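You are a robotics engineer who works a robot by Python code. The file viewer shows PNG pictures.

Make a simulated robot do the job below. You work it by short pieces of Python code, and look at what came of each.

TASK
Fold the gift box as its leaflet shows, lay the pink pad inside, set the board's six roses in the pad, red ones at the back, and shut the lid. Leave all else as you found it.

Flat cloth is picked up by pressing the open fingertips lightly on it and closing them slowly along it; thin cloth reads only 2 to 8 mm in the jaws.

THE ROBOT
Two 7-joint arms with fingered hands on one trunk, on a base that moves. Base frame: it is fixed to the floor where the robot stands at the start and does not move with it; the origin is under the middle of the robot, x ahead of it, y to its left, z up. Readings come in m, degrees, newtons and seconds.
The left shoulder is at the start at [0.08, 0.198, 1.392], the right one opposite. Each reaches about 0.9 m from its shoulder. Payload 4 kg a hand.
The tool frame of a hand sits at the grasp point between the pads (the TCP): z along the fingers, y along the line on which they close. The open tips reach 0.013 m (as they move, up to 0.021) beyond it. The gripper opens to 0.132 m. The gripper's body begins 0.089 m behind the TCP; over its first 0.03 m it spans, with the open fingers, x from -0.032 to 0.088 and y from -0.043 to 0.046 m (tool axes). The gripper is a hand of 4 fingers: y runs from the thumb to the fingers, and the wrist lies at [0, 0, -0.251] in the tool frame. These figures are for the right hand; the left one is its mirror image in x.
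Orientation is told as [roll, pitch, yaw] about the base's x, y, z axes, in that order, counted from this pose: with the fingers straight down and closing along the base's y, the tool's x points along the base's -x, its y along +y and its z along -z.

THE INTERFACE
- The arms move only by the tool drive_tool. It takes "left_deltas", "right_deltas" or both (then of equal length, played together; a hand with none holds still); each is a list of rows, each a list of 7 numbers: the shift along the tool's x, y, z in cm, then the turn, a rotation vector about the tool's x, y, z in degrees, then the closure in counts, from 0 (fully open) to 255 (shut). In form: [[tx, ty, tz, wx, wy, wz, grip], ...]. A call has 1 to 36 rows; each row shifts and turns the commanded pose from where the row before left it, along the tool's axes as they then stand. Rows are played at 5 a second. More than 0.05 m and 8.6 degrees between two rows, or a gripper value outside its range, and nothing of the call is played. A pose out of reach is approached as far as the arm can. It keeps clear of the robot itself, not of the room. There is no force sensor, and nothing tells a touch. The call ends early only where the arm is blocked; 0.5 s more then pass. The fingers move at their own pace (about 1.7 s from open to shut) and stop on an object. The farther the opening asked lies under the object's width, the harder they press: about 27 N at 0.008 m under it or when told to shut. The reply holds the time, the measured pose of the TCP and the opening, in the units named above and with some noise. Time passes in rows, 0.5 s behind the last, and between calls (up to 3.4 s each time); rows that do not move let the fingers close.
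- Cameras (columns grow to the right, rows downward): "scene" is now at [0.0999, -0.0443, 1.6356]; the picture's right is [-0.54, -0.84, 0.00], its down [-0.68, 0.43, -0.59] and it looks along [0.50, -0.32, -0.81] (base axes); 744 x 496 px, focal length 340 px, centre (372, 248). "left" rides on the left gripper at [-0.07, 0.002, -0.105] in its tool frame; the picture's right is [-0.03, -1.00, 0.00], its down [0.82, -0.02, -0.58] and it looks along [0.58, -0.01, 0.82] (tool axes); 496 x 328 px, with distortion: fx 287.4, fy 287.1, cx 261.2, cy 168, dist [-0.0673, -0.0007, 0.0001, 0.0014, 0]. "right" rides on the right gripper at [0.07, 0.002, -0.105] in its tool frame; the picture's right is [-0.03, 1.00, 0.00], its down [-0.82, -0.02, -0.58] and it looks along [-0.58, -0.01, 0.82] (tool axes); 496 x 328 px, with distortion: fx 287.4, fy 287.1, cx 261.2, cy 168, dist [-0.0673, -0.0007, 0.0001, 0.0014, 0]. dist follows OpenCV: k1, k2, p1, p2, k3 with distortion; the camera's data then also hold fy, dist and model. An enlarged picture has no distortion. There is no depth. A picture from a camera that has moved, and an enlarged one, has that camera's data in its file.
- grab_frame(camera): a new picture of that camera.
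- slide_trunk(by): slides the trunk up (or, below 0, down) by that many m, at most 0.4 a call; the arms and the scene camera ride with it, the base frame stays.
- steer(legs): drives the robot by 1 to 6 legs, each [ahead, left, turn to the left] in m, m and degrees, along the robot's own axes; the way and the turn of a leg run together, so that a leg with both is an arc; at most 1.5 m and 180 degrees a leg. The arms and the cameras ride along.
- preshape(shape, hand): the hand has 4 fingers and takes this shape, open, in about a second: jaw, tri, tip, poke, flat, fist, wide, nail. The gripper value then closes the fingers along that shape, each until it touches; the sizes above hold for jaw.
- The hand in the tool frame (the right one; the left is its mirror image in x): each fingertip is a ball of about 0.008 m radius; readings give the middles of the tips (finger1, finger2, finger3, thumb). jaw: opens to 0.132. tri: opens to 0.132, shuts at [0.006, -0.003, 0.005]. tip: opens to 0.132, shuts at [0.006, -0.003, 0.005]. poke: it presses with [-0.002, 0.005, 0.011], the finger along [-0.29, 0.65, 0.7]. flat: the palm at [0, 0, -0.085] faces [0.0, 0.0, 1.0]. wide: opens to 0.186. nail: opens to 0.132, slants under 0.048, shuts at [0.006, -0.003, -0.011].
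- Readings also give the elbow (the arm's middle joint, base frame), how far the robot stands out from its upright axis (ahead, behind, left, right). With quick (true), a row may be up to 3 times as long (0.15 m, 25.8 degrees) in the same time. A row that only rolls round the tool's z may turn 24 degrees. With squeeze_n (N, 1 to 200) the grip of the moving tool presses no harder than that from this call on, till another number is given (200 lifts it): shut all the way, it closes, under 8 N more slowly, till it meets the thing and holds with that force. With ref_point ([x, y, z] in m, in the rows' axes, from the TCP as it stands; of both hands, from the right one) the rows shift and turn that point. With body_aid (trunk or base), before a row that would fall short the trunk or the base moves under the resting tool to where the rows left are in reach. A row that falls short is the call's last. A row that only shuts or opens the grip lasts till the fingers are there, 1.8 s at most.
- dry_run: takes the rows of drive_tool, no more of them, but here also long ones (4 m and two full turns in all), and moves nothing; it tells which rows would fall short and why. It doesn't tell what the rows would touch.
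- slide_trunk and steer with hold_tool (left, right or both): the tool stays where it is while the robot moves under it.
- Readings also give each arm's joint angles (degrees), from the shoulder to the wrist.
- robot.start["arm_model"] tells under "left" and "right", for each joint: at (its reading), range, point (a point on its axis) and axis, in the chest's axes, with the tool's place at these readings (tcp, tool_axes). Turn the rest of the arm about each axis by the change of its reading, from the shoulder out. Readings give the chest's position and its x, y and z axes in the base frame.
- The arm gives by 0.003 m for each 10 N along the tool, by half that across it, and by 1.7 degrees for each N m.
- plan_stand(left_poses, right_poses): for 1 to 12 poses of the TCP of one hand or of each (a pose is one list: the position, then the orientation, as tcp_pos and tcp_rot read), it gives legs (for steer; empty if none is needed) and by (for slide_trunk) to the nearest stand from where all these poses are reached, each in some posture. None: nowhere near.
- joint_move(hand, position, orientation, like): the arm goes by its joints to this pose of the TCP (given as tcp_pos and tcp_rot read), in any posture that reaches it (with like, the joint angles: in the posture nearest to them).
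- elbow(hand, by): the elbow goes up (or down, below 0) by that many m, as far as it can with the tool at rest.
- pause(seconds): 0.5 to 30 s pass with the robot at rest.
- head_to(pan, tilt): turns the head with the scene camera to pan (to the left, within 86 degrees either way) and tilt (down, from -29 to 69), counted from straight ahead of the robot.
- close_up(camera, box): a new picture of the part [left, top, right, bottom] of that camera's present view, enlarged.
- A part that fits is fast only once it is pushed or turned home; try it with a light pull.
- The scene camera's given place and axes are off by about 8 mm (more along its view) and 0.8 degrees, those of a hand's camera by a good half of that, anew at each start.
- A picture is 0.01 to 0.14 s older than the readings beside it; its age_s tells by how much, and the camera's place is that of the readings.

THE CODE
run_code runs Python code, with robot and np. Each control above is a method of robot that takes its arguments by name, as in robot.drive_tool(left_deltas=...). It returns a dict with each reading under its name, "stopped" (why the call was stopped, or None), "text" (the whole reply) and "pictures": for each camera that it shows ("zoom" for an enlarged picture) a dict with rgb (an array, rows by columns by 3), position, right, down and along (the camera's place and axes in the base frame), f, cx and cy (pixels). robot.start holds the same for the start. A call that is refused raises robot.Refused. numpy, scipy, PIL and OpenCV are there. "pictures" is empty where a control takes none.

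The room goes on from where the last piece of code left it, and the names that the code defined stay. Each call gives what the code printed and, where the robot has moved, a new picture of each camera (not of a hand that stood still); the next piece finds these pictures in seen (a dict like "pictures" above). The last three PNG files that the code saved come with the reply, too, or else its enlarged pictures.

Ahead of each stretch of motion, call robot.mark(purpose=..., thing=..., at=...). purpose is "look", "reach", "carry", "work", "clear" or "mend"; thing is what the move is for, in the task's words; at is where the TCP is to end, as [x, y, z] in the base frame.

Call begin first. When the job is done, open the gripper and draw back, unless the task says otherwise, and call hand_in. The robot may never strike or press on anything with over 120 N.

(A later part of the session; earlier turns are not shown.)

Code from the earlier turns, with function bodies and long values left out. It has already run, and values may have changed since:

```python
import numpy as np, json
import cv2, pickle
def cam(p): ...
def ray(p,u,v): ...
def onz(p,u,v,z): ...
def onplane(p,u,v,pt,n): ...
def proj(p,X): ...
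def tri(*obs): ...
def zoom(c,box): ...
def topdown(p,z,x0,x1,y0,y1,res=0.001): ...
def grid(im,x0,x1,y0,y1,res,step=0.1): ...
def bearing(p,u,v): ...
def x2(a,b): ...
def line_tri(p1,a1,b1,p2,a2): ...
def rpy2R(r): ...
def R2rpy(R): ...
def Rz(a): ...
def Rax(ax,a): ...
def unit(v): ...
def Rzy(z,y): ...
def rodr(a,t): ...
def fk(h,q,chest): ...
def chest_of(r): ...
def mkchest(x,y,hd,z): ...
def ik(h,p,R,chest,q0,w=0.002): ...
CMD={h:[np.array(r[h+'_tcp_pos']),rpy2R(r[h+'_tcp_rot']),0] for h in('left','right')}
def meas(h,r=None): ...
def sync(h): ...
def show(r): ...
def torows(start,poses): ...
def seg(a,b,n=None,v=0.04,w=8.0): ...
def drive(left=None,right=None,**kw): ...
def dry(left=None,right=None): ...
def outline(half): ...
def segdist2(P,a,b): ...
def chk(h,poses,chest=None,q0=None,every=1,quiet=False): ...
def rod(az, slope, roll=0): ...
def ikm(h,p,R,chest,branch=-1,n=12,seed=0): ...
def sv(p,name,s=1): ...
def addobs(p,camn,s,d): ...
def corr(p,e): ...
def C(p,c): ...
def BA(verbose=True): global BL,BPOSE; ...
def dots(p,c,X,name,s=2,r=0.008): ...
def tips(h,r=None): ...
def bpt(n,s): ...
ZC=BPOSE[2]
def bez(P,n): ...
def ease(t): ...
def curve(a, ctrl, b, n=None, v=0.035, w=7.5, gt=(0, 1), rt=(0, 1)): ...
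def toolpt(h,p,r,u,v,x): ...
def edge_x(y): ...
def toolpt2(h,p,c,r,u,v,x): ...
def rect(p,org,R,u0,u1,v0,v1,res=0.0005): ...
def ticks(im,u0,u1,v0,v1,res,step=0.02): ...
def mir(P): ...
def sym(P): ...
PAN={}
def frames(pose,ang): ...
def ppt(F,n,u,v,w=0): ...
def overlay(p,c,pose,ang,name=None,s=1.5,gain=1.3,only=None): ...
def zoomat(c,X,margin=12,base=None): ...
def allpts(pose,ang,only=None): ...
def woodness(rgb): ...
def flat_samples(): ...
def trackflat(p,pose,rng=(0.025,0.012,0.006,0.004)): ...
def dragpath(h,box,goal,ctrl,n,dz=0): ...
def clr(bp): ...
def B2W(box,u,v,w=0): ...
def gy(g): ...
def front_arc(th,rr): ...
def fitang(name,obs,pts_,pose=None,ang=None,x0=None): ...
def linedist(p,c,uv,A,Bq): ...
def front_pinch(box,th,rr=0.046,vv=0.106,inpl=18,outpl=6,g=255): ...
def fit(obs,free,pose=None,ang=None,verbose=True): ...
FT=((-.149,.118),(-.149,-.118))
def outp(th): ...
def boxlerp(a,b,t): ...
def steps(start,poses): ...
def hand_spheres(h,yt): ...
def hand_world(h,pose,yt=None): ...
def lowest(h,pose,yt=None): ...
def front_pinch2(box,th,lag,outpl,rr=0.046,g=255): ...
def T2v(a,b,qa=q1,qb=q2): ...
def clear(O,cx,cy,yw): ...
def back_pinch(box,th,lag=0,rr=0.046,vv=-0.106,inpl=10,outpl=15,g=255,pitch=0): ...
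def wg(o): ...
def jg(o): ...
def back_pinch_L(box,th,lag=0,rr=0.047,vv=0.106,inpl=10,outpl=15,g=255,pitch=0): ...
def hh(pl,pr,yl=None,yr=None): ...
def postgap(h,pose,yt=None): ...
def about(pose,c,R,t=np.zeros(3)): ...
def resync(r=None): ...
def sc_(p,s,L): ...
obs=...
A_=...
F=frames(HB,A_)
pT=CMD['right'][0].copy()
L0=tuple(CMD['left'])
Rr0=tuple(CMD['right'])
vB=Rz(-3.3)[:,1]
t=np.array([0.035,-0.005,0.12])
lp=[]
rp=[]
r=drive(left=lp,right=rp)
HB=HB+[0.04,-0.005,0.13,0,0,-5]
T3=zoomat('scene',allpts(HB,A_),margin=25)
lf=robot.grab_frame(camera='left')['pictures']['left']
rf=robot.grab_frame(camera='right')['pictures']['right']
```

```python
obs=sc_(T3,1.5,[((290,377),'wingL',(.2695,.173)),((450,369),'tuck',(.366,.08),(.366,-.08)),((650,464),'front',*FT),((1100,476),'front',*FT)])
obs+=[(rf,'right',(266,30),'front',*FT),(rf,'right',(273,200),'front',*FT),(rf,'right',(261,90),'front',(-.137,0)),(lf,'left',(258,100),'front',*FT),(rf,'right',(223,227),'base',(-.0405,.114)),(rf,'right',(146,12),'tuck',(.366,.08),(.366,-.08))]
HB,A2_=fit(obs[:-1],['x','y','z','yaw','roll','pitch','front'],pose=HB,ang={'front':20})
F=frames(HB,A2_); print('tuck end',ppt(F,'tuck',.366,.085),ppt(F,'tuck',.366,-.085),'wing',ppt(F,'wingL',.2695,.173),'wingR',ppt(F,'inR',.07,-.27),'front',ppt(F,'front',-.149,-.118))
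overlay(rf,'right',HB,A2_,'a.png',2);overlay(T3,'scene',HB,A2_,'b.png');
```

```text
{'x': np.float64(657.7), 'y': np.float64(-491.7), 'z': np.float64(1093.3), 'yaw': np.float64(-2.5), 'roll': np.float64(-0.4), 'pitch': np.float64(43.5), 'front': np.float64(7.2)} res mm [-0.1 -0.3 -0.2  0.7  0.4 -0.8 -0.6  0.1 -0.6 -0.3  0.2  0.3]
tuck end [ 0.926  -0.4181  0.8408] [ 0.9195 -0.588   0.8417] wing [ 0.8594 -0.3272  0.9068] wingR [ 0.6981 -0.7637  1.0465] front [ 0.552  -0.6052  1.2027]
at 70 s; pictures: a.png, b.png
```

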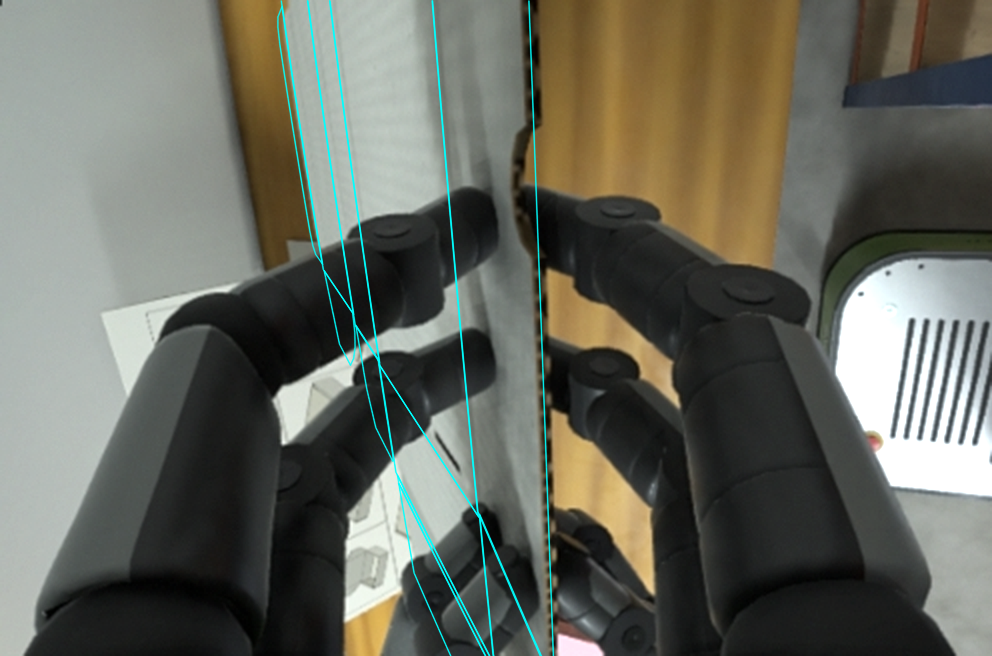

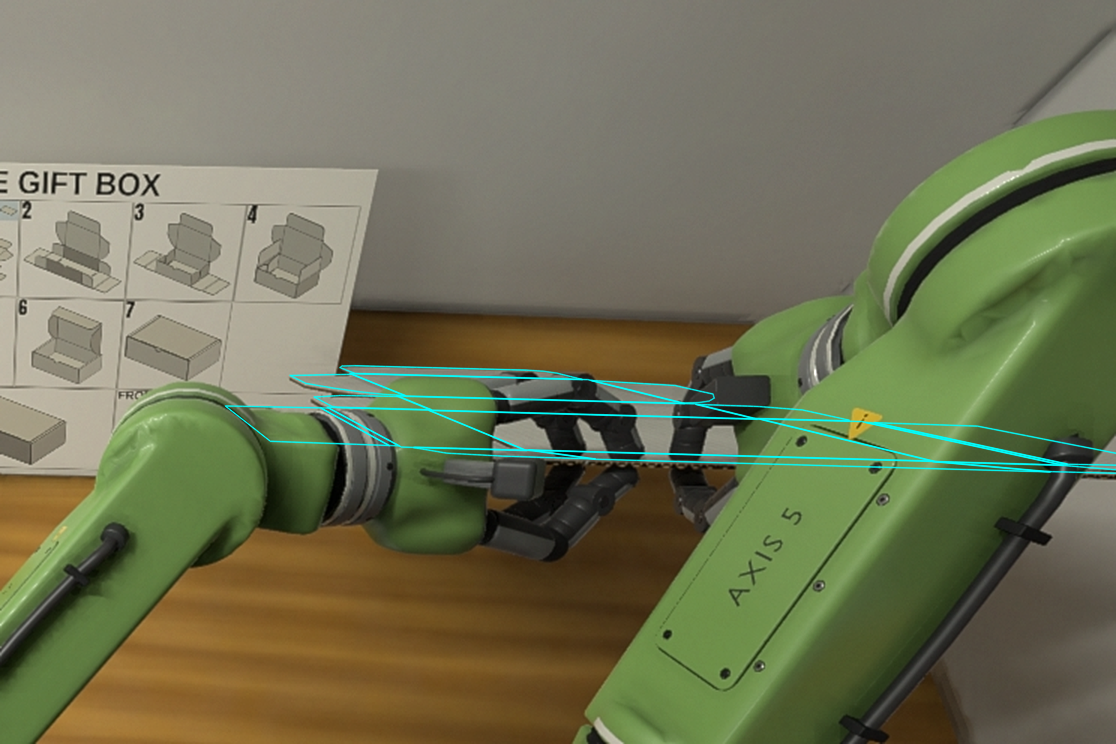

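```python
robot.mark(purpose='carry',thing='gift box blank',at=(CMD['left'][0]+[0.064,0.92,0]).tolist())
r=robot.steer(legs=[[-0.06,0.0,0],[-0.13,0.36,0],[0,0.52,0],[0.25,0.04,0]]); resync(r); show(r)
sh=np.array(r['robot x, y, heading'])-[0.1364,-0.0391,-0.1]; print(sh)
```

```text
t 77.5 stopped: None base [0.189, 0.8895, 0.3] chest z 1.4197
  left [0.6332 0.545  1.181 ] [72.1, -46.9, -155.4] open 0.0099 | err mm [0. 0. 0.] deg 0.0 q [-44.0, -5.7, 53.8, 61.3, 64.9, -54.5, 14.5]
  right [0.6299 0.4734 1.1807] [-21.0, 13.1, 82.0] open 0.0035 | err mm [0. 0. 0.] deg 0.0 q [29.5, -30.0, 87.1, 79.7, 116.4, 147.0, -85.3]
[0.0526 0.9286 0.4   ]
at 77 s; pictures: scene, right, left
```

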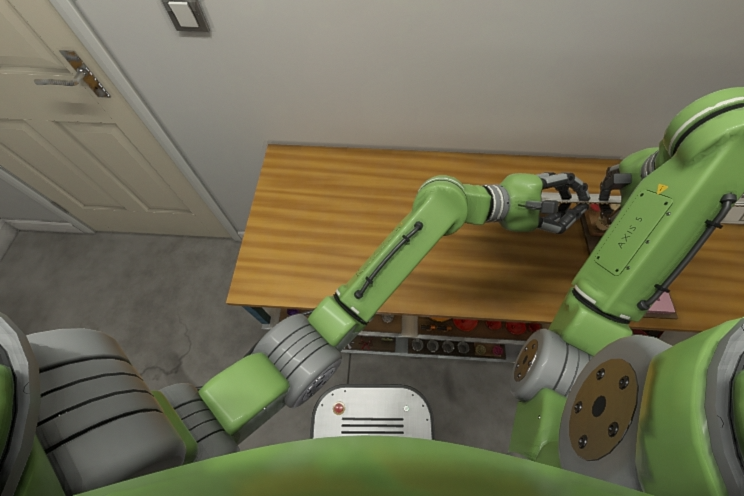

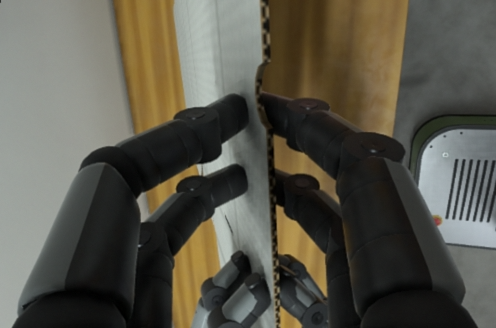

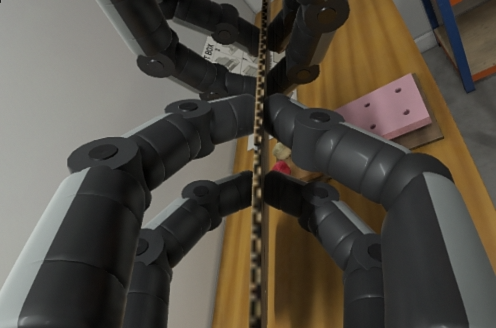

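```python
POST=np.array([0.348,-0.486])
pT=CMD['right'][0].copy(); L0=tuple(CMD['left']); Rr0=tuple(CMD['right']); vB=Rz(-2.1)[:,1]
HBw=HB.copy(); d0=HB[:2]-[0.1364,-0.0391]; HBw[:2]=np.array(r['robot x, y, heading'][:2])+Rz(0.4)[:2,:2]@d0; HBw[3]+=0.4
Fh=frames(HBw,A2_); loc=Fh['front'][0].T@(pT-Fh['front'][1]); print('right pinch in wall',loc, 'left',Fh['front'][0].T@(L0[0]-Fh['front'][1]), 'end',ppt(Fh,'tuck',.366,0))
SITE=np.array([0.60,0.885,ZC,-3.0])
def tilted(site,h):
    pit=np.degrees(np.arcsin(h/0.442)); end=B2W(site,0.366,0); R=Rz(site[3])@Rax([0,1,0],pit)
    return np.r_[end-R@np.array([0.366,0,0]),site[3],0,pit]
TB=tilted(SITE,0.09); print(TB)
Ft=frames(TB,{'front':80-TB[5]}); pE=Ft['front'][0]@loc+Ft['front'][1]; print(pE)
RE=(pE,Rz(-0.9)@Rax(vB,12)@Rr0[1],255); LE=about(L0,pT,Rz(-0.9)@Rax(vB,35),pE-pT)
for cz in(1.42,1.25,1.23):
    ch=mkchest(0.192,0.8895,0.3,cz); print(cz)
    chk('right',[RE],ch); chk('left',[LE],ch)
    if cz<1.3: chk('left',[back_pinch_L(TB,0,pitch=TB[5],vv=v_,inpl=12,outpl=20) for v_ in(0.21,0.106)]+[back_pinch_L(SITE,th,9,inpl=12,outpl=op) for th,op in((45,10),(90,0),(135,-24))],ch,[-10,20,20,40,90,-100,110])
```

```text
right pinch in wall [-0.1219  0.0298 -0.0005] left [-0.1218  0.1015  0.0008] end [0.9786 0.431  0.8413]
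[ 0.6077  0.8846  0.8364 -3.      0.     11.7487]
[0.5272 0.9187 0.8962]
1.42
0 [0.527 0.919 0.896] q [-52 -18  45  71 116 133   5] e 0.0mm 0.0 post 1.145 dq 90 elbow [0.31 0.74 1.13] wr [0.5  0.98 1.14]
0 [0.532 0.99  0.896] q [  28  -27   56   34  110 -133    8] e 0.0mm 0.0 post 1.488 dq 78 elbow [0.3  1.11 1.14] wr [0.53 1.23 0.97]
1.25
0 [0.527 0.919 0.896] q [-52 -34  94  52  90 163 -23] e 0.3mm 0.0 post 1.113 dq 81 elbow [0.31 0.75 1.06] wr [0.5  0.98 1.14]
0 [0.532 0.99  0.896] q [  28  -55   94   44  129 -150   40] e 0.0mm 0.0 post 1.488 dq 96 elbow [0.27 1.09 1.05] wr [0.53 1.23 0.97]
0 [0.739 1.088 0.81 ] q [  23   59  -12   19  113 -148  121] e 30.5mm 4.6 post 1.577 dq 48 elbow [0.54 1.2  1.07] wr [0.78 1.3  0.91]
1 [0.733 0.984 0.81 ] q [  13   57  -12   19  110 -136  116] e 11.1mm 1.7 post 1.516 dq 12 elbow [0.55 1.15 1.06] wr [0.8  1.21 0.9 ]
2 [0.715 0.985 0.794] q [  17   31   -8   54  118 -131   64] e 0.0mm 0.0 post 1.516 dq 52 elbow [0.45 1.14 0.97] wr [0.72 1.23 0.86]
3 [0.681 0.987 0.808] q [  19   23   -7   65  126 -137   29] e 0.0mm 0.0 post 1.510 dq 35 elbow [0.41 1.14 0.94] wr [0.69 1.23 0.86]
4 [0.648 0.989 0.794] q [  16   18   -4   78  122 -149    0] e 0.0mm 0.0 post 1.505 dq 29 elbow [0.39 1.12 0.94] wr [0.68 1.21 0.9 ]
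1.23
0 [0.527 0.919 0.896] q [-52 -34  94  54  90 163 -24] e 12.7mm 1.7 post 1.113 dq 81 elbow [0.31 0.75 1.04] wr [0.49 0.98 1.13]
0 [0.532 0.99  0.896] q [  28  -56   94   49  134 -154   47] e 0.0mm 0.0 post 1.488 dq 100 elbow [0.26 1.08 1.03] wr [0.53 1.23 0.97]
0 [0.739 1.088 0.81 ] q [  23   60  -12   19  117 -152  126] e 24.3mm 3.7 post 1.577 dq 52 elbow [0.54 1.2  1.06] wr [0.78 1.31 0.91]
1 [0.733 0.984 0.81 ] q [  13   58  -12   19  113 -139  120] e 4.7mm 0.7 post 1.518 dq 13 elbow [0.55 1.15 1.05] wr [0.8  1.21 0.89]
2 [0.715 0.985 0.794] q [  17   29   -6   59  121 -134   71] e 0.0mm 0.0 post 1.516 dq 49 elbow [0.44 1.14 0.94] wr [0.72 1.23 0.86]
3 [0.681 0.987 0.808] q [  19   21   -6   69  129 -139   35] e 0.0mm 0.0 post 1.510 dq 36 elbow [0.4  1.13 0.92] wr [0.69 1.23 0.86]
4 [0.648 0.989 0.794] q [  16   17   -3   81  128 -153    7] e 0.0mm 0.0 post 1.505 dq 28 elbow [0.39 1.12 0.91] wr [0.68 1.21 0.9 ]
at 77 s; pictures: none, as the robot has not moved
```

```python
SITE=np.array([0.60,0.82,ZC,-3.0]); TB=tilted(SITE,0.09)
Ft=frames(TB,{'front':72-TB[5]}); pE=Ft['front'][0]@loc+Ft['front'][1]; print(pE)
aL,aR=27,5
# waypoint where the far end lands (blank pitch ~44)
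TL=tilted(SITE+[0.008,-0.03,0,0],0.442*np.sin(np.radians(44))); Fl=frames(TL,{'front':7}); pM=Fl['front'][0]@loc+Fl['front'][1]; print('land',pM)
ps=curve((pT,np.eye(3),0),[pT+[0,0.25,0.0],pM+[0,-0.01,0.05]],(pM,np.eye(3),0),n=10)
path=[(p,0) for p,_,_ in ps]
for k in range(1,9):
    s_=k/8; h=0.307+(0.09-0.307)*(0.35*s_+0.65*np.sin(s_*np.pi/2)); Tk=tilted(SITE+np.array([0.008,-0.03,0,0])*(1-s_)**2,h); wa=51+21*s_
    Fk=frames(Tk,{'front':wa-Tk[5]}); path.append((Fk['front'][0]@loc+Fk['front'][1],s_))
n=len(path)
lp=[about(L0,pT,Rz(-0.9*(i+1)/n)@Rax(vB,aL*s_),p-pT) for i,(p,s_) in enumerate(path)]
rp=[about(Rr0,pT,Rz(-0.9*(i+1)/n)@Rax(vB,aR*s_),p-pT) for i,(p,s_) in enumerate(path)]
steps(L0,lp)
ol=chk('left',lp,every=3); orr=chk('right',rp,every=3)
for cz in(1.26,1.24):
    ch=mkchest(0.192,0.8895,0.3,cz); print(cz)
    chk('right',[rp[-1]],ch,orr[-1][0]); chk('left',[lp[-1]],ch,ol[-1][0])
    chk('left',[back_pinch_L(TB,0,pitch=TB[5],vv=v_,inpl=10,outpl=22) for v_ in(0.21,0.106)],ch,[-10,20,20,40,90,-100,110])
d=dry(left=lp,right=rp)
```

```text
[0.521  0.854  0.8948]
land [0.6284 0.8188 1.1042]
max step cm 4.9 deg 3.4
0 [0.633 0.569 1.181] q [-42  -9  55  64  67 -57  14] e 0.0mm 0.0 post 1.093 dq 3 elbow [0.36 1.01 1.16] wr [0.59 0.81 1.23]
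3 [0.633 0.684 1.177] q [-27 -24  59  77  81 -72  12] e 0.0mm 0.0 post 1.204 dq 6 elbow [0.32 1.06 1.15] wr [0.59 0.93 1.23]
6 [0.633 0.818 1.159] q [ -5 -33  60  82 102 -95  10] e 0.0mm 0.0 post 1.335 dq 8 elbow [0.29 1.08 1.15] wr [0.59 1.06 1.21]
9 [0.632 0.89  1.105] q [   8  -32   56   77  113 -109    4] e 0.0mm 0.0 post 1.405 dq 3 elbow [0.28 1.09 1.14] wr [0.59 1.13 1.16]
12 [0.557 0.912 1.001] q [  15  -39   49   74  114 -117    0] e 0.0mm 0.0 post 1.414 dq 3 elbow [0.23 1.08 1.13] wr [0.52 1.15 1.06]
15 [0.529 0.923 0.923] q [  18  -33   43   63  111 -120   -1] e 0.0mm 0.0 post 1.421 dq 3 elbow [0.24 1.08 1.12] wr [0.51 1.16 0.99]
17 [0.526 0.926 0.895] q [  18  -29   40   58  109 -120    1] e 0.0mm 0.0 post 1.423 dq 3 elbow [0.26 1.08 1.11] wr [0.51 1.17 0.97]
0 [0.63  0.497 1.181] q [ 25 -32  88  82 114 148 -83] e 0.0mm 0.0 post 1.023 dq 4 elbow [0.33 0.66 1.21] wr [0.55 0.56 1.41]
3 [0.63  0.612 1.177] q [  3 -42  91  87 100 153 -71] e 0.0mm 0.0 post 1.134 dq 9 elbow [0.31 0.69 1.21] wr [0.55 0.68 1.41]
6 [0.629 0.746 1.159] q [-24 -40  91  79  85 159 -54] e 0.0mm 0.0 post 1.146 dq 8 elbow [0.32 0.71 1.21] wr [0.55 0.81 1.39]
9 [0.628 0.819 1.104] q [-35 -28  76  78  86 157 -40] e 0.0mm 0.0 post 1.139 dq 7 elbow [0.33 0.73 1.18] wr [0.55 0.88 1.33]
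12 [0.553 0.841 1.001] q [-46 -31  53  94  95 147 -18] e 0.0mm 0.0 post 1.121 dq 8 elbow [0.28 0.7  1.13] wr [0.48 0.91 1.23]
15 [0.525 0.852 0.923] q [-50 -27  38  94 107 135   0] e 0.0mm 0.0 post 1.124 dq 5 elbow [0.27 0.68 1.11] wr [0.46 0.92 1.16]
17 [0.521 0.854 0.895] q [-50 -25  33  93 112 130   5] e 0.0mm 0.0 post 1.128 dq 2 elbow [0.27 0.68 1.11] wr [0.46 0.92 1.13]
1.26
0 [0.521 0.854 0.895] q [-50 -49  85  78  91 155 -20] e 0.0mm 0.0 post 1.094 dq 52 elbow [0.27 0.7  1.04] wr [0.46 0.92 1.13]
0 [0.526 0.926 0.895] q [  17  -49   62   78  121 -131   31] e 0.0mm 0.0 post 1.423 dq 30 elbow [0.22 1.07 0.99] wr [0.51 1.17 0.97]
0 [0.739 1.023 0.81 ] q [  16   57  -12   19  106 -136  115] e 15.3mm 2.4 post 1.552 dq 37 elbow [0.54 1.17 1.08] wr [0.79 1.25 0.91]
1 [0.733 0.919 0.81 ] q [   6   56  -12   19  105 -124  112] e 2.4mm 0.4 post 1.456 dq 12 elbow [0.55 1.12 1.07] wr [0.8  1.15 0.9 ]
1.24
0 [0.521 0.854 0.895] q [-50 -53  93  74  90 156 -21] e 0.0mm 0.0 post 1.090 dq 60 elbow [0.27 0.7  1.03] wr [0.46 0.92 1.13]
0 [0.526 0.926 0.895] q [  17  -51   65   80  122 -133   35] e 0.0mm 0.0 post 1.423 dq 34 elbow [0.22 1.07 0.98] wr [0.51 1.17 0.97]
0 [0.739 1.023 0.81 ] q [  16   58  -12   19  109 -139  119] e 8.9mm 1.4 post 1.555 dq 39 elbow [0.55 1.17 1.06] wr [0.8  1.25 0.9 ]
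1 [0.733 0.919 0.81 ] q [   6   47   -7   33  112 -133  126] e 0.0mm 0.0 post 1.457 dq 14 elbow [0.53 1.12 1.02] wr [0.8  1.15 0.89]
every row is in reach
left fingertips at the last pose, as now bent (base frame): [[0.531, 0.917, 0.91], [0.539, 0.928, 0.877], [0.527, 0.928, 0.874], [0.519, 0.917, 0.908]]
right fingertips at the last pose, as now bent (base frame): [[0.508, 0.833, 0.89], [0.514, 0.868, 0.883], [0.527, 0.867, 0.887], [0.52, 0.833, 0.895]]
at 77 s; pictures: scene
```

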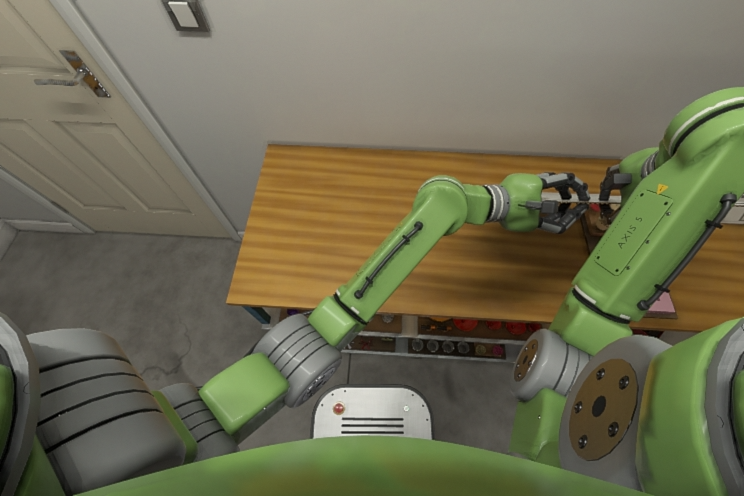

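```python
ps=curve((pT,np.eye(3),0),[pT+[0,0.25,0.0],pM+[0,-0.01,0.05]],(pM,np.eye(3),0),n=12)
path=[(p,0) for p,_,_ in ps]+path[10:]; n=len(path)
lp=[about(L0,pT,Rz(-0.9*(i+1)/n)@Rax(vB,aL*s_),p-pT) for i,(p,s_) in enumerate(path)]
rp=[about(Rr0,pT,Rz(-0.9*(i+1)/n)@Rax(vB,aR*s_),p-pT) for i,(p,s_) in enumerate(path)]
steps(L0,lp)
robot.mark(purpose='carry',thing='gift box blank',at=lp[-1][0].tolist())
r=drive(left=lp,right=rp)
T3=zoomat('scene',allpts(TB,{}),margin=15); overlay(T3,'scene',TB,{'front':60},'a.png');
```

```text
max step cm 4.9 deg 3.4
t 81.9 stopped: None base [0.1889, 0.8895, 0.3] chest z 1.4175
  left [0.5314 0.9253 0.8925] [41.7, -67.5, -130.6] open 0.0105 | err mm [ 5.9 -0.2 -2.2] deg 1.2 q [17.4, -28.2, 39.9, 56.4, 109.5, -119.1, -0.3]
  right [0.5157 0.8526 0.8916] [-15.7, 14.1, 81.9] open 0.0038 | err mm [-5.3 -1.4 -3.2] deg 0.7 q [-50.8, -28.4, 39.3, 88.6, 112.8, 128.4, 7.3]
at 82 s; pictures: scene, right, left, a.png
```

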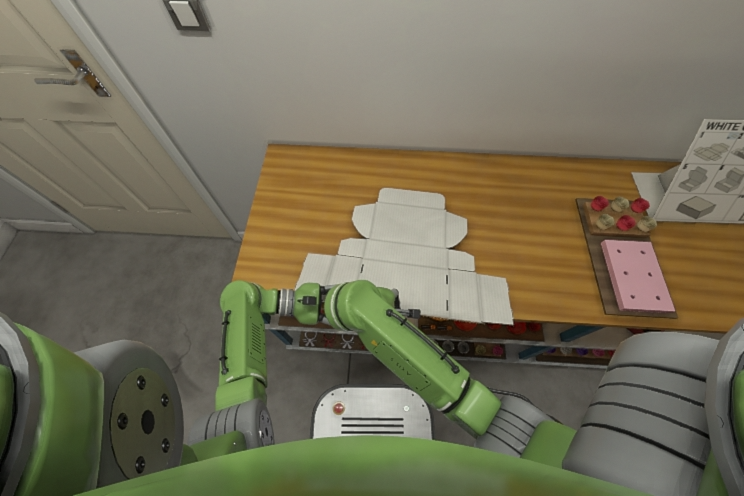

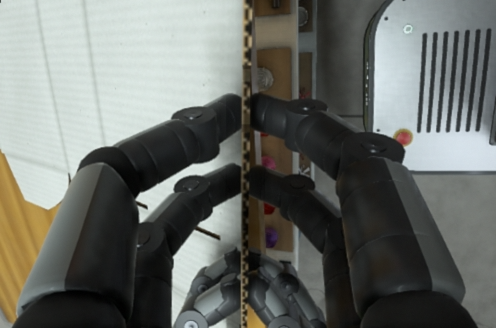

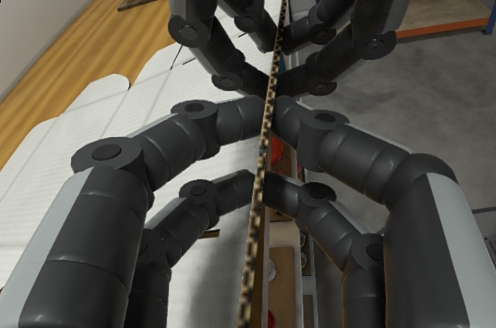

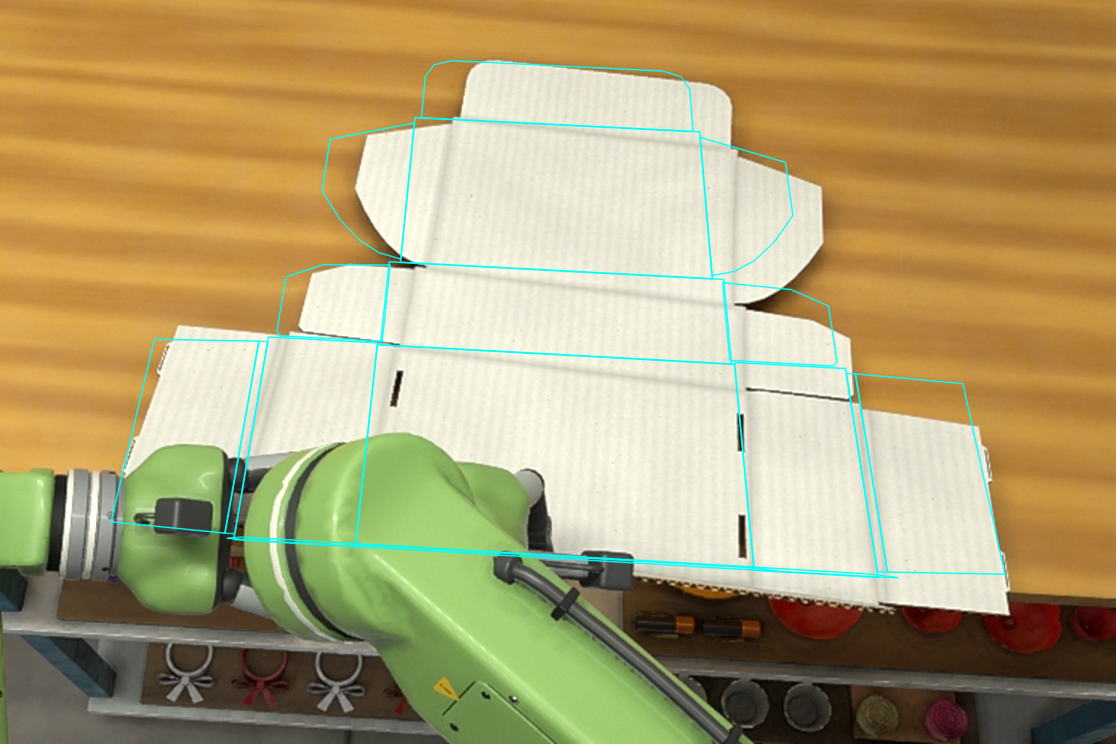

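```python
rf=robot.grab_frame(camera='right')['pictures']['right']
obs=sc_(T3,1.5,[((177,326),'inL',(.0703,.2705)),((312,274),'earBL',(.131,.189)),((367,135),'wingL',(.2695,.173)),((822,187),'wingR',(.2695,-.173)),((850,338),'earBR',(.131,-.189)),((979,427),'inR',(.0703,-.2705)),((1008,614),'inR',(-.0703,-.2705)),((397,388),'base',(.0405,.114)),((740,432),'base',(.0405,-.114)),((742,536),'base',(-.0405,-.114)),((600,70),'tuck',(.366,.08),(.366,-.08)),((700,587),'front',*FT)])
obs+=[(rf,'right',(246,30),'front',*FT),(rf,'right',(246,200),'front',*FT)]
TBm,A_=fit(obs,['x','y','z','yaw','roll','pitch','front'],pose=TB,ang={'front':60})
print(ppt(frames(TBm,A_),'tuck',.366,.085),ppt(frames(TBm,A_),'tuck',.366,-.085))
resync()
a=CMD['left']; out=(a[0]-a[1][:,2]*0.10,a[1],jg(0.045))
pre=back_pinch_L(TBm,0,pitch=TBm[5],vv=0.205,inpl=8,outpl=22,g=jg(0.04))
tr=curve(out,[out[0]+[0.08,0.03,0.0],pre[0]+[0.0,0.02,0.07]],pre,n=14)
lp=[(a[0],a[1],jg(0.045))]+seg((a[0],a[1],jg(0.045)),out,n=3)+tr[:6]
steps(a,lp); ol=chk('left',lp,every=3)
ch=mkchest(0.192,0.8895,0.3,1.245); chk('left',tr[5:]+[back_pinch_L(TBm,0,pitch=TBm[5],inpl=8,outpl=22)],ch,ol[-1][0],every=2); chk('right',[tuple(CMD['right'])],ch)
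def panel_dists(h,pose,F,yt=None,only=None):
    X,rr,H=hand_world(h,pose,yt); out={}
    for n,(_,_,_,P) in PAN.items():
        if only and n not in only: continue
        L=(X-F[n][1])@F[n][0]; P=np.array(P); d2=np.full(len(L),9.)
        for a_,b_ in zip(P,np.roll(P,-1,0)):
            e=b_-a_; t_=np.clip((L[:,:2]-a_)@e/(e@e),0,1); d2=np.minimum(d2,np.linalg.norm(L[:,:2]-a_-t_[:,None]*e,axis=1))
        ins=np.array([cv2.pointPolygonTest(P.astype(np.float32)*1000,(float(l[0]*1000),float(l[1]*1000)),False)>=0 for l in L]); d2[ins]=0
        d=np.hypot(d2,np.maximum(0,abs(L[:,2]+0.001)-0.001))-rr; k=d.argmin(); out[n]=(d[k],H[k,:3])
    return out
def near(h,pose,F,yt=None,lim=0.012,only=None):
    return {n:(int(round(d*1000)),tuple(int(x) for x in np.round(p*1000))) for n,(d,p) in panel_dists(h,pose,F,yt,only).items() if d<lim}
Fm=frames(TBm,A_)
for p in lp[2:4]+tr+seg(pre,back_pinch_L(TBm,0,pitch=TBm[5],inpl=8,outpl=22,g=jg(0.04)),n=3): print(np.round(p[0],3),near('left',p,Fm),lowest('left',p)[0])
```

```text
{'x': np.float64(603.1), 'y': np.float64(813.5), 'z': np.float64(828.2), 'yaw': np.float64(-7.3), 'roll': np.float64(-0.3), 'pitch': np.float64(10.6), 'front': np.float64(63.4)} res mm [ 1.  -0.1  0.7 -2.  -0.4  0.  -1.2 -1.1  0.5 -2.3  0.4 -3.  -0.9  3.3  0.   0.5  1.2 -0.5 -0.2  3.  -3.   0.5 -0.5 -0. ]
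[0.9707 0.8518 0.7602] [0.9491 0.6832 0.761 ]
max step cm 3.3 deg 7.9
0 [0.531 0.925 0.892] q [  17  -28   40   56  109 -118   -1] e 0.0mm 0.0 post 1.423 dq 1 elbow [0.26 1.09 1.11] wr [0.52 1.17 0.96]
3 [0.526 1.021 0.921] q [  35  -27   51   47  122 -148   15] e 0.0mm 0.0 post 1.517 dq 10 elbow [0.29 1.1  1.13] wr [0.51 1.26 0.99]
6 [0.57  1.031 0.917] q [  30  -18   51   39  114 -142   35] e 0.0mm 0.0 post 1.533 dq 6 elbow [0.33 1.12 1.14] wr [0.57 1.27 1.01]
9 [0.635 1.033 0.901] q [  24    5   38   24  104 -133   49] e 0.0mm 0.0 post 1.546 dq 9 elbow [0.41 1.15 1.15] wr [0.66 1.26 1.  ]
0 [0.635 1.033 0.901] q [  24  -17   89   13  124 -151   79] e 0.0mm 0.0 post 1.546 dq 50 elbow [0.38 1.14 1.07] wr [0.66 1.26 1.  ]
2 [0.68  1.028 0.883] q [  20    3   72    6  118 -146   88] e 0.0mm 0.0 post 1.550 dq 10 elbow [0.44 1.15 1.07] wr [0.72 1.25 0.99]
4 [0.719 1.019 0.858] q [  17   24   48    3  112 -141   96] e 0.0mm 0.0 post 1.550 dq 13 elbow [0.5  1.16 1.07] wr [0.77 1.24 0.96]
6 [0.743 1.009 0.83 ] q [  15   52    5   11  107 -136  101] e 0.0mm 0.0 post 1.546 dq 27 elbow [0.55 1.16 1.08] wr [0.81 1.23 0.93]
7 [0.748 1.005 0.816] q [  14   59  -12   19  106 -135  108] e 8.7mm 1.4 post 1.540 dq 17 elbow [0.55 1.16 1.07] wr [0.81 1.23 0.92]
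8 [0.749 1.001 0.805] q [  14   58  -12   19  106 -135  115] e 17.0mm 2.7 post 1.534 dq 7 elbow [0.55 1.16 1.07] wr [0.8  1.22 0.91]
9 [0.736 0.903 0.805] q [   4   57  -12   19  105 -124  112] e 3.0mm 0.5 post 1.442 dq 10 elbow [0.55 1.11 1.06] wr [0.81 1.13 0.89]
0 [0.516 0.853 0.892] q [-50 -54  93  74  92 154 -18] e 0.0mm 0.0 post 1.087 dq 54 elbow [0.27 0.69 1.04] wr [0.46 0.92 1.13]
[0.528 0.989 0.912] {} 0.1154
[0.526 1.021 0.921] {} 0.1249
[0.537 1.025 0.921] {} 0.1285
[0.552 1.028 0.92 ] {} 0.1305
[0.57  1.031 0.917] {} 0.1247
[0.59  1.033 0.914] {} 0.118
[0.612 1.034 0.908] {} 0.1101
[0.635 1.033 0.901] {} 0.1011
[0.658 1.031 0.893] {} 0.0912
[0.68  1.028 0.883] {} 0.0804
[0.701 1.024 0.871] {} 0.0686
[0.719 1.019 0.858] {'inL': (10, (18, 29, -3))} 0.056
[0.733 1.014 0.844] {} 0.0429
[0.743 1.009 0.83 ] {} 0.0298
[0.748 1.005 0.816] {} 0.0161
[0.749 1.001 0.805] {} 0.0025
[0.745 0.969 0.805] {} 0.0025
[0.741 0.936 0.805] {'earBL': (11, (18, 43, -47))} 0.0025
[0.736 0.903 0.805] {'earBL': (-6, (18, 36, -75))} 0.0025
at 82 s; pictures: none, as the robot has not moved
```

```python
robot.mark(purpose='reach',thing='gift box back wall',at=back_pinch_L(TBm,0,pitch=TBm[5])[0].tolist())
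lp=[(a[0],a[1],jg(0.03)),(a[0]-a[1][:,2]*0.004,a[1],jg(0.045))]+lp[1:]
r=drive(left=lp)
if not r['stopped']:
    r=show(robot.slide_trunk(by=-0.18,hold_tool='both')); print(r['left_elbow'],r['right_elbow'])
```

```text
t 86.0 stopped: None base [0.1889, 0.8895, 0.3] chest z 1.4172
  left [0.6362 1.0324 0.9002] [-51.7, -49.3, -36.1] open 0.0441 | err mm [ 1.  -0.6 -1.3] deg 0.2 q [24.0, 4.0, 39.7, 23.9, 104.4, -132.7, 49.2]
  right [0.5158 0.8523 0.8914] [-15.3, 14.0, 82.4] open 0.0033 | err mm [ 0.1 -0.3 -0.2] deg 0.6 q [-50.7, -28.7, 39.4, 88.8, 113.1, 128.3, 6.8]
t 88.6 stopped: None base [0.1889, 0.8895, 0.3] chest z 1.3891
  left [0.6332 1.0318 0.9005] [-51.7, -49.3, -36.1] open 0.0441 | err mm [-2.  -1.2 -1. ] deg 0.2 q [24.0, -1.0, 44.0, 31.1, 110.8, -139.5, 59.7]
  right [0.5158 0.853  0.894 ] [-15.4, 14.0, 82.4] open 0.0034 | err mm [0.1 0.4 2.4] deg 0.5 q [-50.6, -28.5, 40.2, 93.4, 106.5, 137.3, -1.4]
[0.3935, 1.1422, 1.1229] [0.2663, 0.6817, 1.0851]
at 89 s; pictures: scene, left
```

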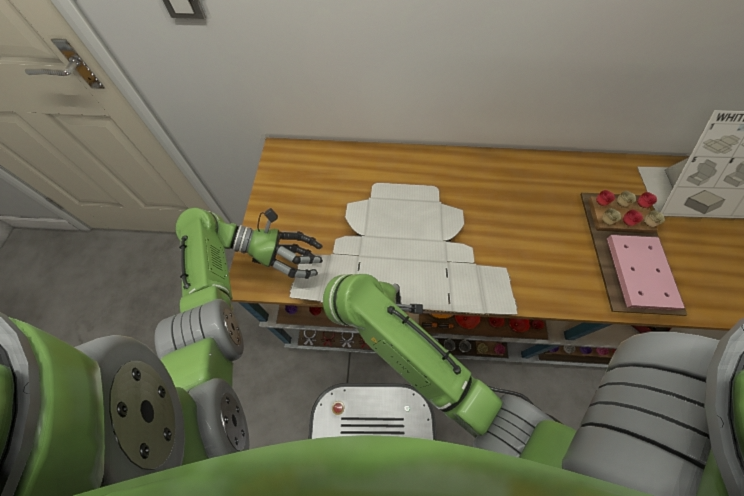

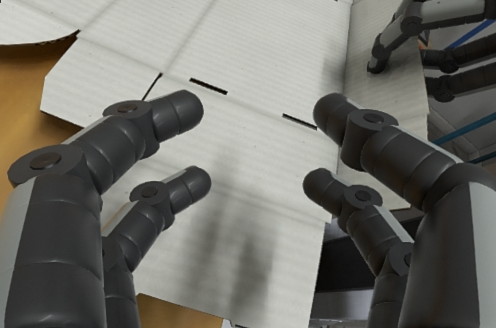

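```python
print(r['text'])
lf=robot.grab_frame(camera='left')['pictures']['left']; rf=robot.grab_frame(camera='right')['pictures']['right']
T3=zoomat('scene',allpts(TBm,{}),margin=15); overlay(T3,'scene',TBm,A_,'a.png'); overlay(lf,'left',TBm,A_,'b.png',2,1.0); overlay(rf,'right',TBm,A_,'c.png',2,1.0);
```

```text
time: 88.6
left_tcp_pos: [0.6332, 1.0318, 0.9005]
left_tcp_rot: [-51.7, -49.3, -36.1]
left_opening: 0.0441
left_shape: jaw
left_fingertips: [[-0.0183, 0.0301, 0.0051], [0.0182, 0.0289, 0.0053], [0.0179, -0.0303, 0.0057], [-0.0189, -0.0304, 0.0051]]
left_joint angles: [24.0, -1.0, 44.0, 31.1, 110.8, -139.5, 59.7]
left_elbow: [0.3935, 1.1422, 1.1229]
right_tcp_pos: [0.5158, 0.853, 0.894]
right_tcp_rot: [-15.4, 14.0, 82.4]
right_opening: 0.0034
right_shape: wide
right_fingertips: [[0.0184, 0.0032, 0.0037], [-0.0177, 0.0023, 0.004], [-0.0178, -0.0094, 0.0043], [0.0182, -0.0092, 0.0042]]
right_joint angles: [-50.6, -28.5, 40.2, 93.4, 106.5, 137.3, -1.4]
right_elbow: [0.2663, 0.6817, 1.0851]
right hand out of reach, approached as far as the arm can: row 1
trunk travel left (down, up): [-0.798, 0.042]
robot x, y, heading: [0.1889, 0.8895, 0.3]
stands out: [0.525, 0.275, 0.425, 0.343]
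chest position: [0.1912, 0.8884, 1.3891]
chest axes: [[1.0, 0.0057, -0.0014], [-0.0057, 1.0, -0.0007], [0.0014, 0.0007, 1.0]]
head pan, tilt: [0.0, 61.9]
at 89 s; pictures: a.png, b.png, c.png
```

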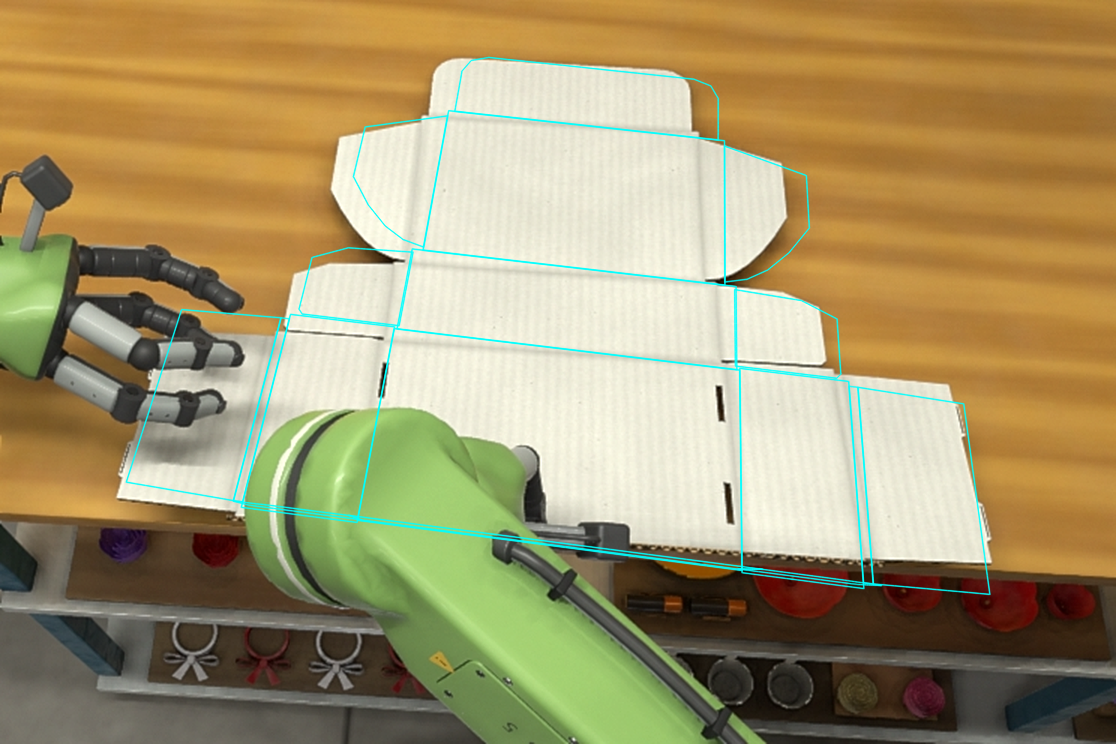

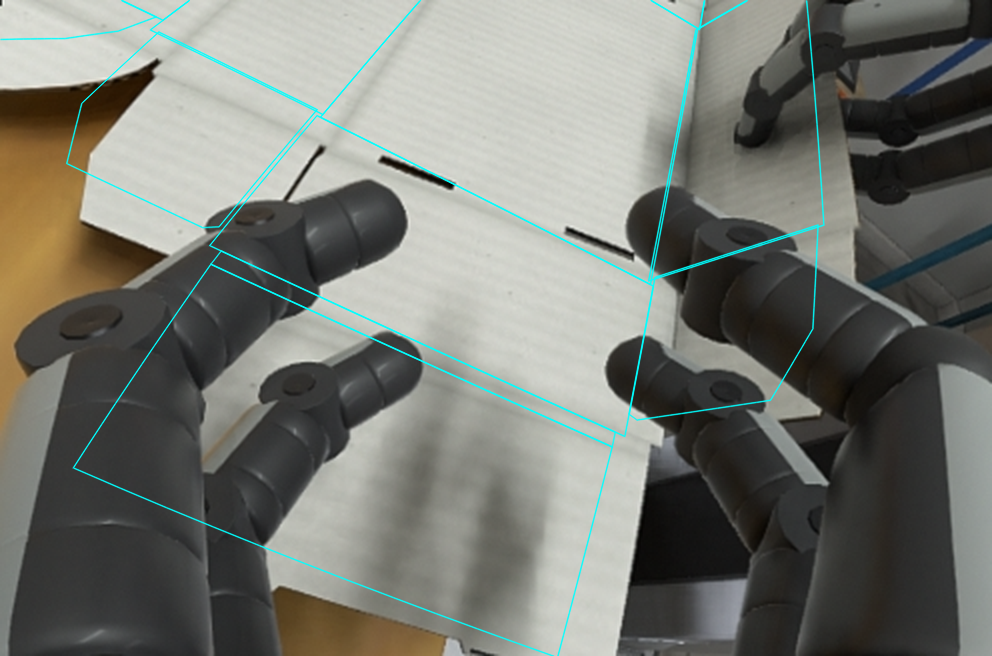

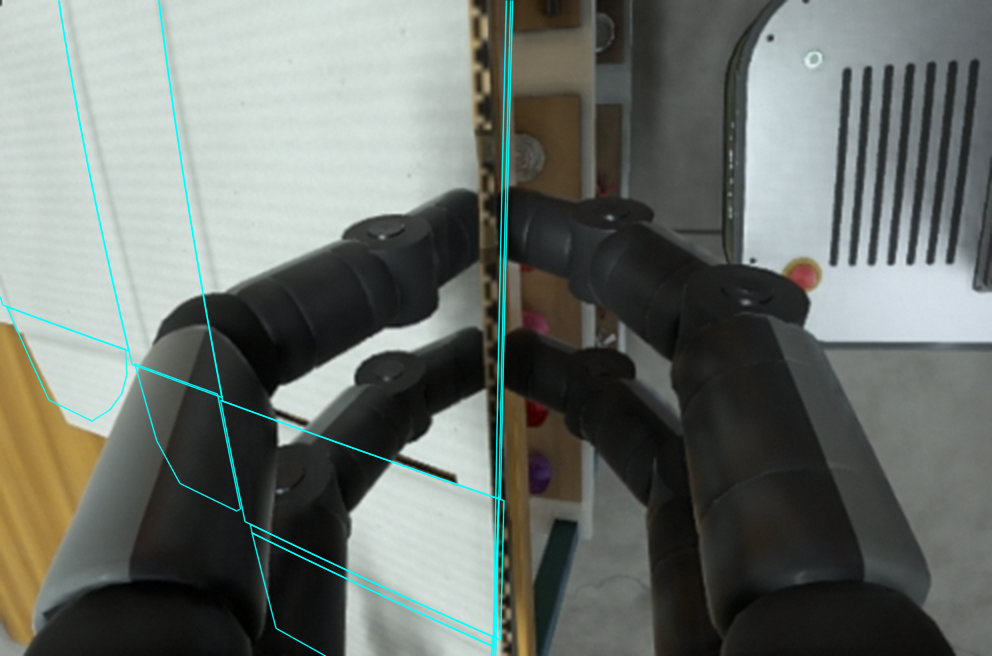

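```python
obs=sc_(T3,1.5,[((117,498),'inL',(-.0703,.2705)),((293,273),'earBL',(.131,.189)),((339,137),'wingL',(.2695,.173)),((782,163),'wingR',(.2695,-.173)),((820,310),'earBR',(.131,-.189)),((947,385),'inR',(.0703,-.2705)),((990,563),'inR',(-.0703,-.2705)),((383,380),'base',(.0405,.114)),((720,403),'base',(.0405,-.114)),((729,503),'base',(-.0405,-.114)),((560,63),'tuck',(.366,.08),(.366,-.08)),((700,553),'front',*FT)])
obs+=[(rf,'right',(239,15),'front',*FT),(rf,'right',(247,220),'front',*FT),(lf,'left',(208,86),'base',(.0405,.114)),(lf,'left',(299,122),'base',(-.0405,.114)),(lf,'left',(138,293),'inL',(.0703,.2705)),(lf,'left',(427,72),'front',(-.149,.118))]
TBm,A_=fit(obs,['x','y','z','yaw','roll','pitch','front','back'],pose=TBm,ang=A_)
def turn_box(box,c,a,t=np.zeros(3)):
    b=np.array(box,float).copy(); b[:3]=c+Rz(a)@(b[:3]-c)+t; b[3]+=a; return b
pT=CMD['right'][0].copy(); Rr0=tuple(CMD['right'])
for a_,t in((20,[0,0,0]),(25,[0,0,0]),(25,[0.0,-0.03,0]),(30,[0.01,-0.03,0])):
    t=np.array(t,float); b=turn_box(TBm,pT,a_,t); print(a_,t,b)
    chk('left',[back_pinch_L(b,0,pitch=b[5],vv=v_,inpl=ip,outpl=20) for v_,ip in((0.205,4),(0.106,10))]); chk('right',[about(Rr0,pT,Rz(a_),t)])
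```

```text
{'x': np.float64(600.6), 'y': np.float64(812.7), 'z': np.float64(829.7), 'yaw': np.float64(-1.5), 'roll': np.float64(3.0), 'pitch': np.float64(15.1), 'front': np.float64(63.7), 'back': np.float64(7.2)} res mm [ -0.3   9.1  -1.8   1.2  -5.9  -4.5  -8.    0.4  -4.    0.1  -3.3   2.8   1.8   0.3   2.1   5.2   2.3   3.3   5.8   3.5   1.1   6.9   3.4   2.4
   8.6  -3.4   4.5  -9.4  26.2 -15.6  15.3   5.5]
20 [0. 0. 0.] [ 0.6091  0.8442  0.8297 18.5375  3.0226 15.0917]
0 [0.656 1.076 0.797] q [  32   39  -12   19   97 -112   93] e 8.1mm 1.3 post 1.576 dq 56 elbow [0.45 1.2  1.12] wr [0.61 1.31 0.89]
1 [0.688 0.982 0.797] q [  18   39  -12   19  100 -104   92] e 15.2mm 2.4 post 1.502 dq 14 elbow [0.47 1.16 1.13] wr [0.66 1.22 0.89]
0 [0.516 0.853 0.892] q [-50 -33  38 100 116 124 -11] e 0.0mm 0.0 post 1.116 dq 13 elbow [0.24 0.66 1.08] wr [0.44 0.9  1.13]
25 [0. 0. 0.] [ 0.6094  0.8523  0.8297 23.5375  3.0226 15.0917]
0 [0.636 1.088 0.797] q [  37   26    5   14   98 -113   94] e 0.0mm 0.0 post 1.576 dq 39 elbow [0.42 1.2  1.11] wr [0.58 1.32 0.88]
1 [0.676 0.997 0.797] q [  21   38  -12   19  102 -104   91] e 5.4mm 0.9 post 1.517 dq 17 elbow [0.46 1.16 1.12] wr [0.63 1.23 0.88]
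0 [0.516 0.853 0.892] q [-50 -34  38 101 118 121 -14] e 0.0mm 0.0 post 1.114 dq 16 elbow [0.24 0.65 1.09] wr [0.43 0.89 1.13]
25 [ 0.   -0.03  0.  ] [ 0.6094  0.8223  0.8297 23.5375  3.0226 15.0917]
0 [0.636 1.058 0.797] q [  33   16   19   13  100 -110   96] e 0.0mm 0.0 post 1.570 dq 36 elbow [0.41 1.18 1.11] wr [0.58 1.29 0.88]
1 [0.676 0.967 0.797] q [  17   37  -12   19  103 -101   90] e 1.9mm 0.3 post 1.489 dq 30 elbow [0.46 1.15 1.12] wr [0.64 1.2  0.87]
0 [0.516 0.823 0.892] q [-45 -38  37 105 121 118 -16] e 0.0mm 0.0 post 1.115 dq 19 elbow [0.22 0.64 1.09] wr [0.43 0.86 1.13]
30 [ 0.01 -0.03  0.  ] [ 0.6191  0.8305  0.8297 28.5375  3.0226 15.0917]
0 [0.625 1.067 0.797] q [  36    5   29   14  101 -110   97] e 0.0mm 0.0 post 1.576 dq 38 elbow [0.38 1.17 1.1 ] wr [0.55 1.29 0.88]
1 [0.673 0.98  0.797] q [  20   20   12   14  104 -100   92] e 0.0mm 0.0 post 1.502 dq 17 elbow [0.43 1.15 1.11] wr [0.62 1.21 0.87]
0 [0.526 0.823 0.892] q [-43 -38  37 105 124 114 -21] e 0.0mm 0.0 post 1.118 dq 23 elbow [0.22 0.64 1.09] wr [0.44 0.85 1.13]
at 89 s; pictures: none, as the robot has not moved
```

```python
obs=obs[:-2]+[(lf,'left',(138,293),'inL',(.0703,.2705),(-.0703,.2705)),(lf,'left',(427,100),'front',*FT),(lf,'left',(331,222),'sideL',(-.0775,.194))]
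TBm,A_=fit(obs,['x','y','z','yaw','roll','pitch','front','back'],pose=TBm,ang=A_)
F=frames(TBm,A_); print(ppt(F,'tuck',.366,.085),ppt(F,'tuck',.366,-.085), F['front'][0].T@(meas('right')[0]-F['front'][1]))
for a_,t in((22,[0,-0.02,0.0]),(26,[0.0,-0.02,0]),(28,[0.005,-0.02,0])):
    t=np.array(t,float); b=turn_box(TBm,pT,a_,t); print(a_,t,b)
    chk('left',[back_pinch_L(b,0,pitch=b[5],vv=v_,inpl=ip,outpl=20) for v_,ip in((0.205,6),(0.106,10))]); chk('right',[about(Rr0,pT,Rz(a_),t)])
d=dry(right=seg(Rr0,about(Rr0,pT,Rz(26),np.array([0,-0.02,0])),n=6))
```

```text
{'x': np.float64(603.9), 'y': np.float64(818.9), 'z': np.float64(831.8), 'yaw': np.float64(-4.3), 'roll': np.float64(-0.6), 'pitch': np.float64(16.1), 'front': np.float64(56.4), 'back': np.float64(6.9)} res mm [-0.2 -0.3  0.4 -0.1  0.3 -0.8 -0.5 -0.  -1.  -1.7  0.6  0.8  0.7  0.  -0.1  0.3 -0.   0.7 -0.1  0.5 -0.7  1.8 -0.7 -1.  -0.3  0.5  0.1 -0.3  1.
 -0.8 -0.   1. ]
[0.9682 0.8768 0.7636] [0.9559 0.7072 0.7654] [-0.1216  0.027  -0.0045]
22 [ 0.   -0.02  0.  ] [ 0.6101  0.8343  0.8318 17.6519 -0.6395 16.0756]
0 [0.66  1.065 0.797] q [  30   39  -12   19   97 -113   95] e 13.1mm 2.1 post 1.576 dq 56 elbow [0.45 1.2  1.13] wr [0.62 1.3  0.89]
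1 [0.69  0.971 0.797] q [  16   40  -12   19  100 -104   94] e 17.2mm 2.7 post 1.491 dq 14 elbow [0.47 1.15 1.13] wr [0.66 1.21 0.89]
0 [0.516 0.833 0.892] q [-47 -36  37 103 118 121 -14] e 0.0mm 0.0 post 1.115 dq 16 elbow [0.23 0.65 1.09] wr [0.44 0.87 1.13]
26 [ 0.   -0.02  0.  ] [ 0.6097  0.8409  0.8318 21.6519 -0.6395 16.0756]
0 [0.644 1.075 0.797] q [  34   38  -12   19   98 -113   94] e 4.2mm 0.7 post 1.576 dq 56 elbow [0.44 1.2  1.12] wr [0.6  1.31 0.88]
1 [0.68  0.983 0.797] q [  19   38  -12   19  102 -103   92] e 8.9mm 1.4 post 1.503 dq 15 elbow [0.47 1.16 1.12] wr [0.64 1.22 0.88]
0 [0.516 0.833 0.892] q [-47 -37  37 104 120 118 -16] e 0.0mm 0.0 post 1.114 dq 19 elbow [0.23 0.64 1.09] wr [0.43 0.87 1.13]
28 [ 0.005 -0.02   0.   ] [ 0.6144  0.8442  0.8318 23.6519 -0.6395 16.0756]
0 [0.64  1.079 0.797] q [  35   37  -11   19   98 -113   94] e 1.3mm 0.2 post 1.576 dq 55 elbow [0.44 1.21 1.12] wr [0.59 1.31 0.87]
1 [0.68  0.989 0.797] q [  20   38  -12   19  102 -103   92] e 6.5mm 1.0 post 1.509 dq 15 elbow [0.46 1.16 1.12] wr [0.64 1.22 0.88]
0 [0.521 0.833 0.892] q [-46 -37  37 104 122 117 -18] e 0.0mm 0.0 post 1.116 dq 20 elbow [0.23 0.65 1.09] wr [0.44 0.86 1.13]
every row is in reach
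right fingertips at the last pose, as now bent (base frame): [[0.52, 0.813, 0.893], [0.509, 0.846, 0.884], [0.52, 0.851, 0.887], [0.531, 0.818, 0.896]]
at 89 s; pictures: scene
```

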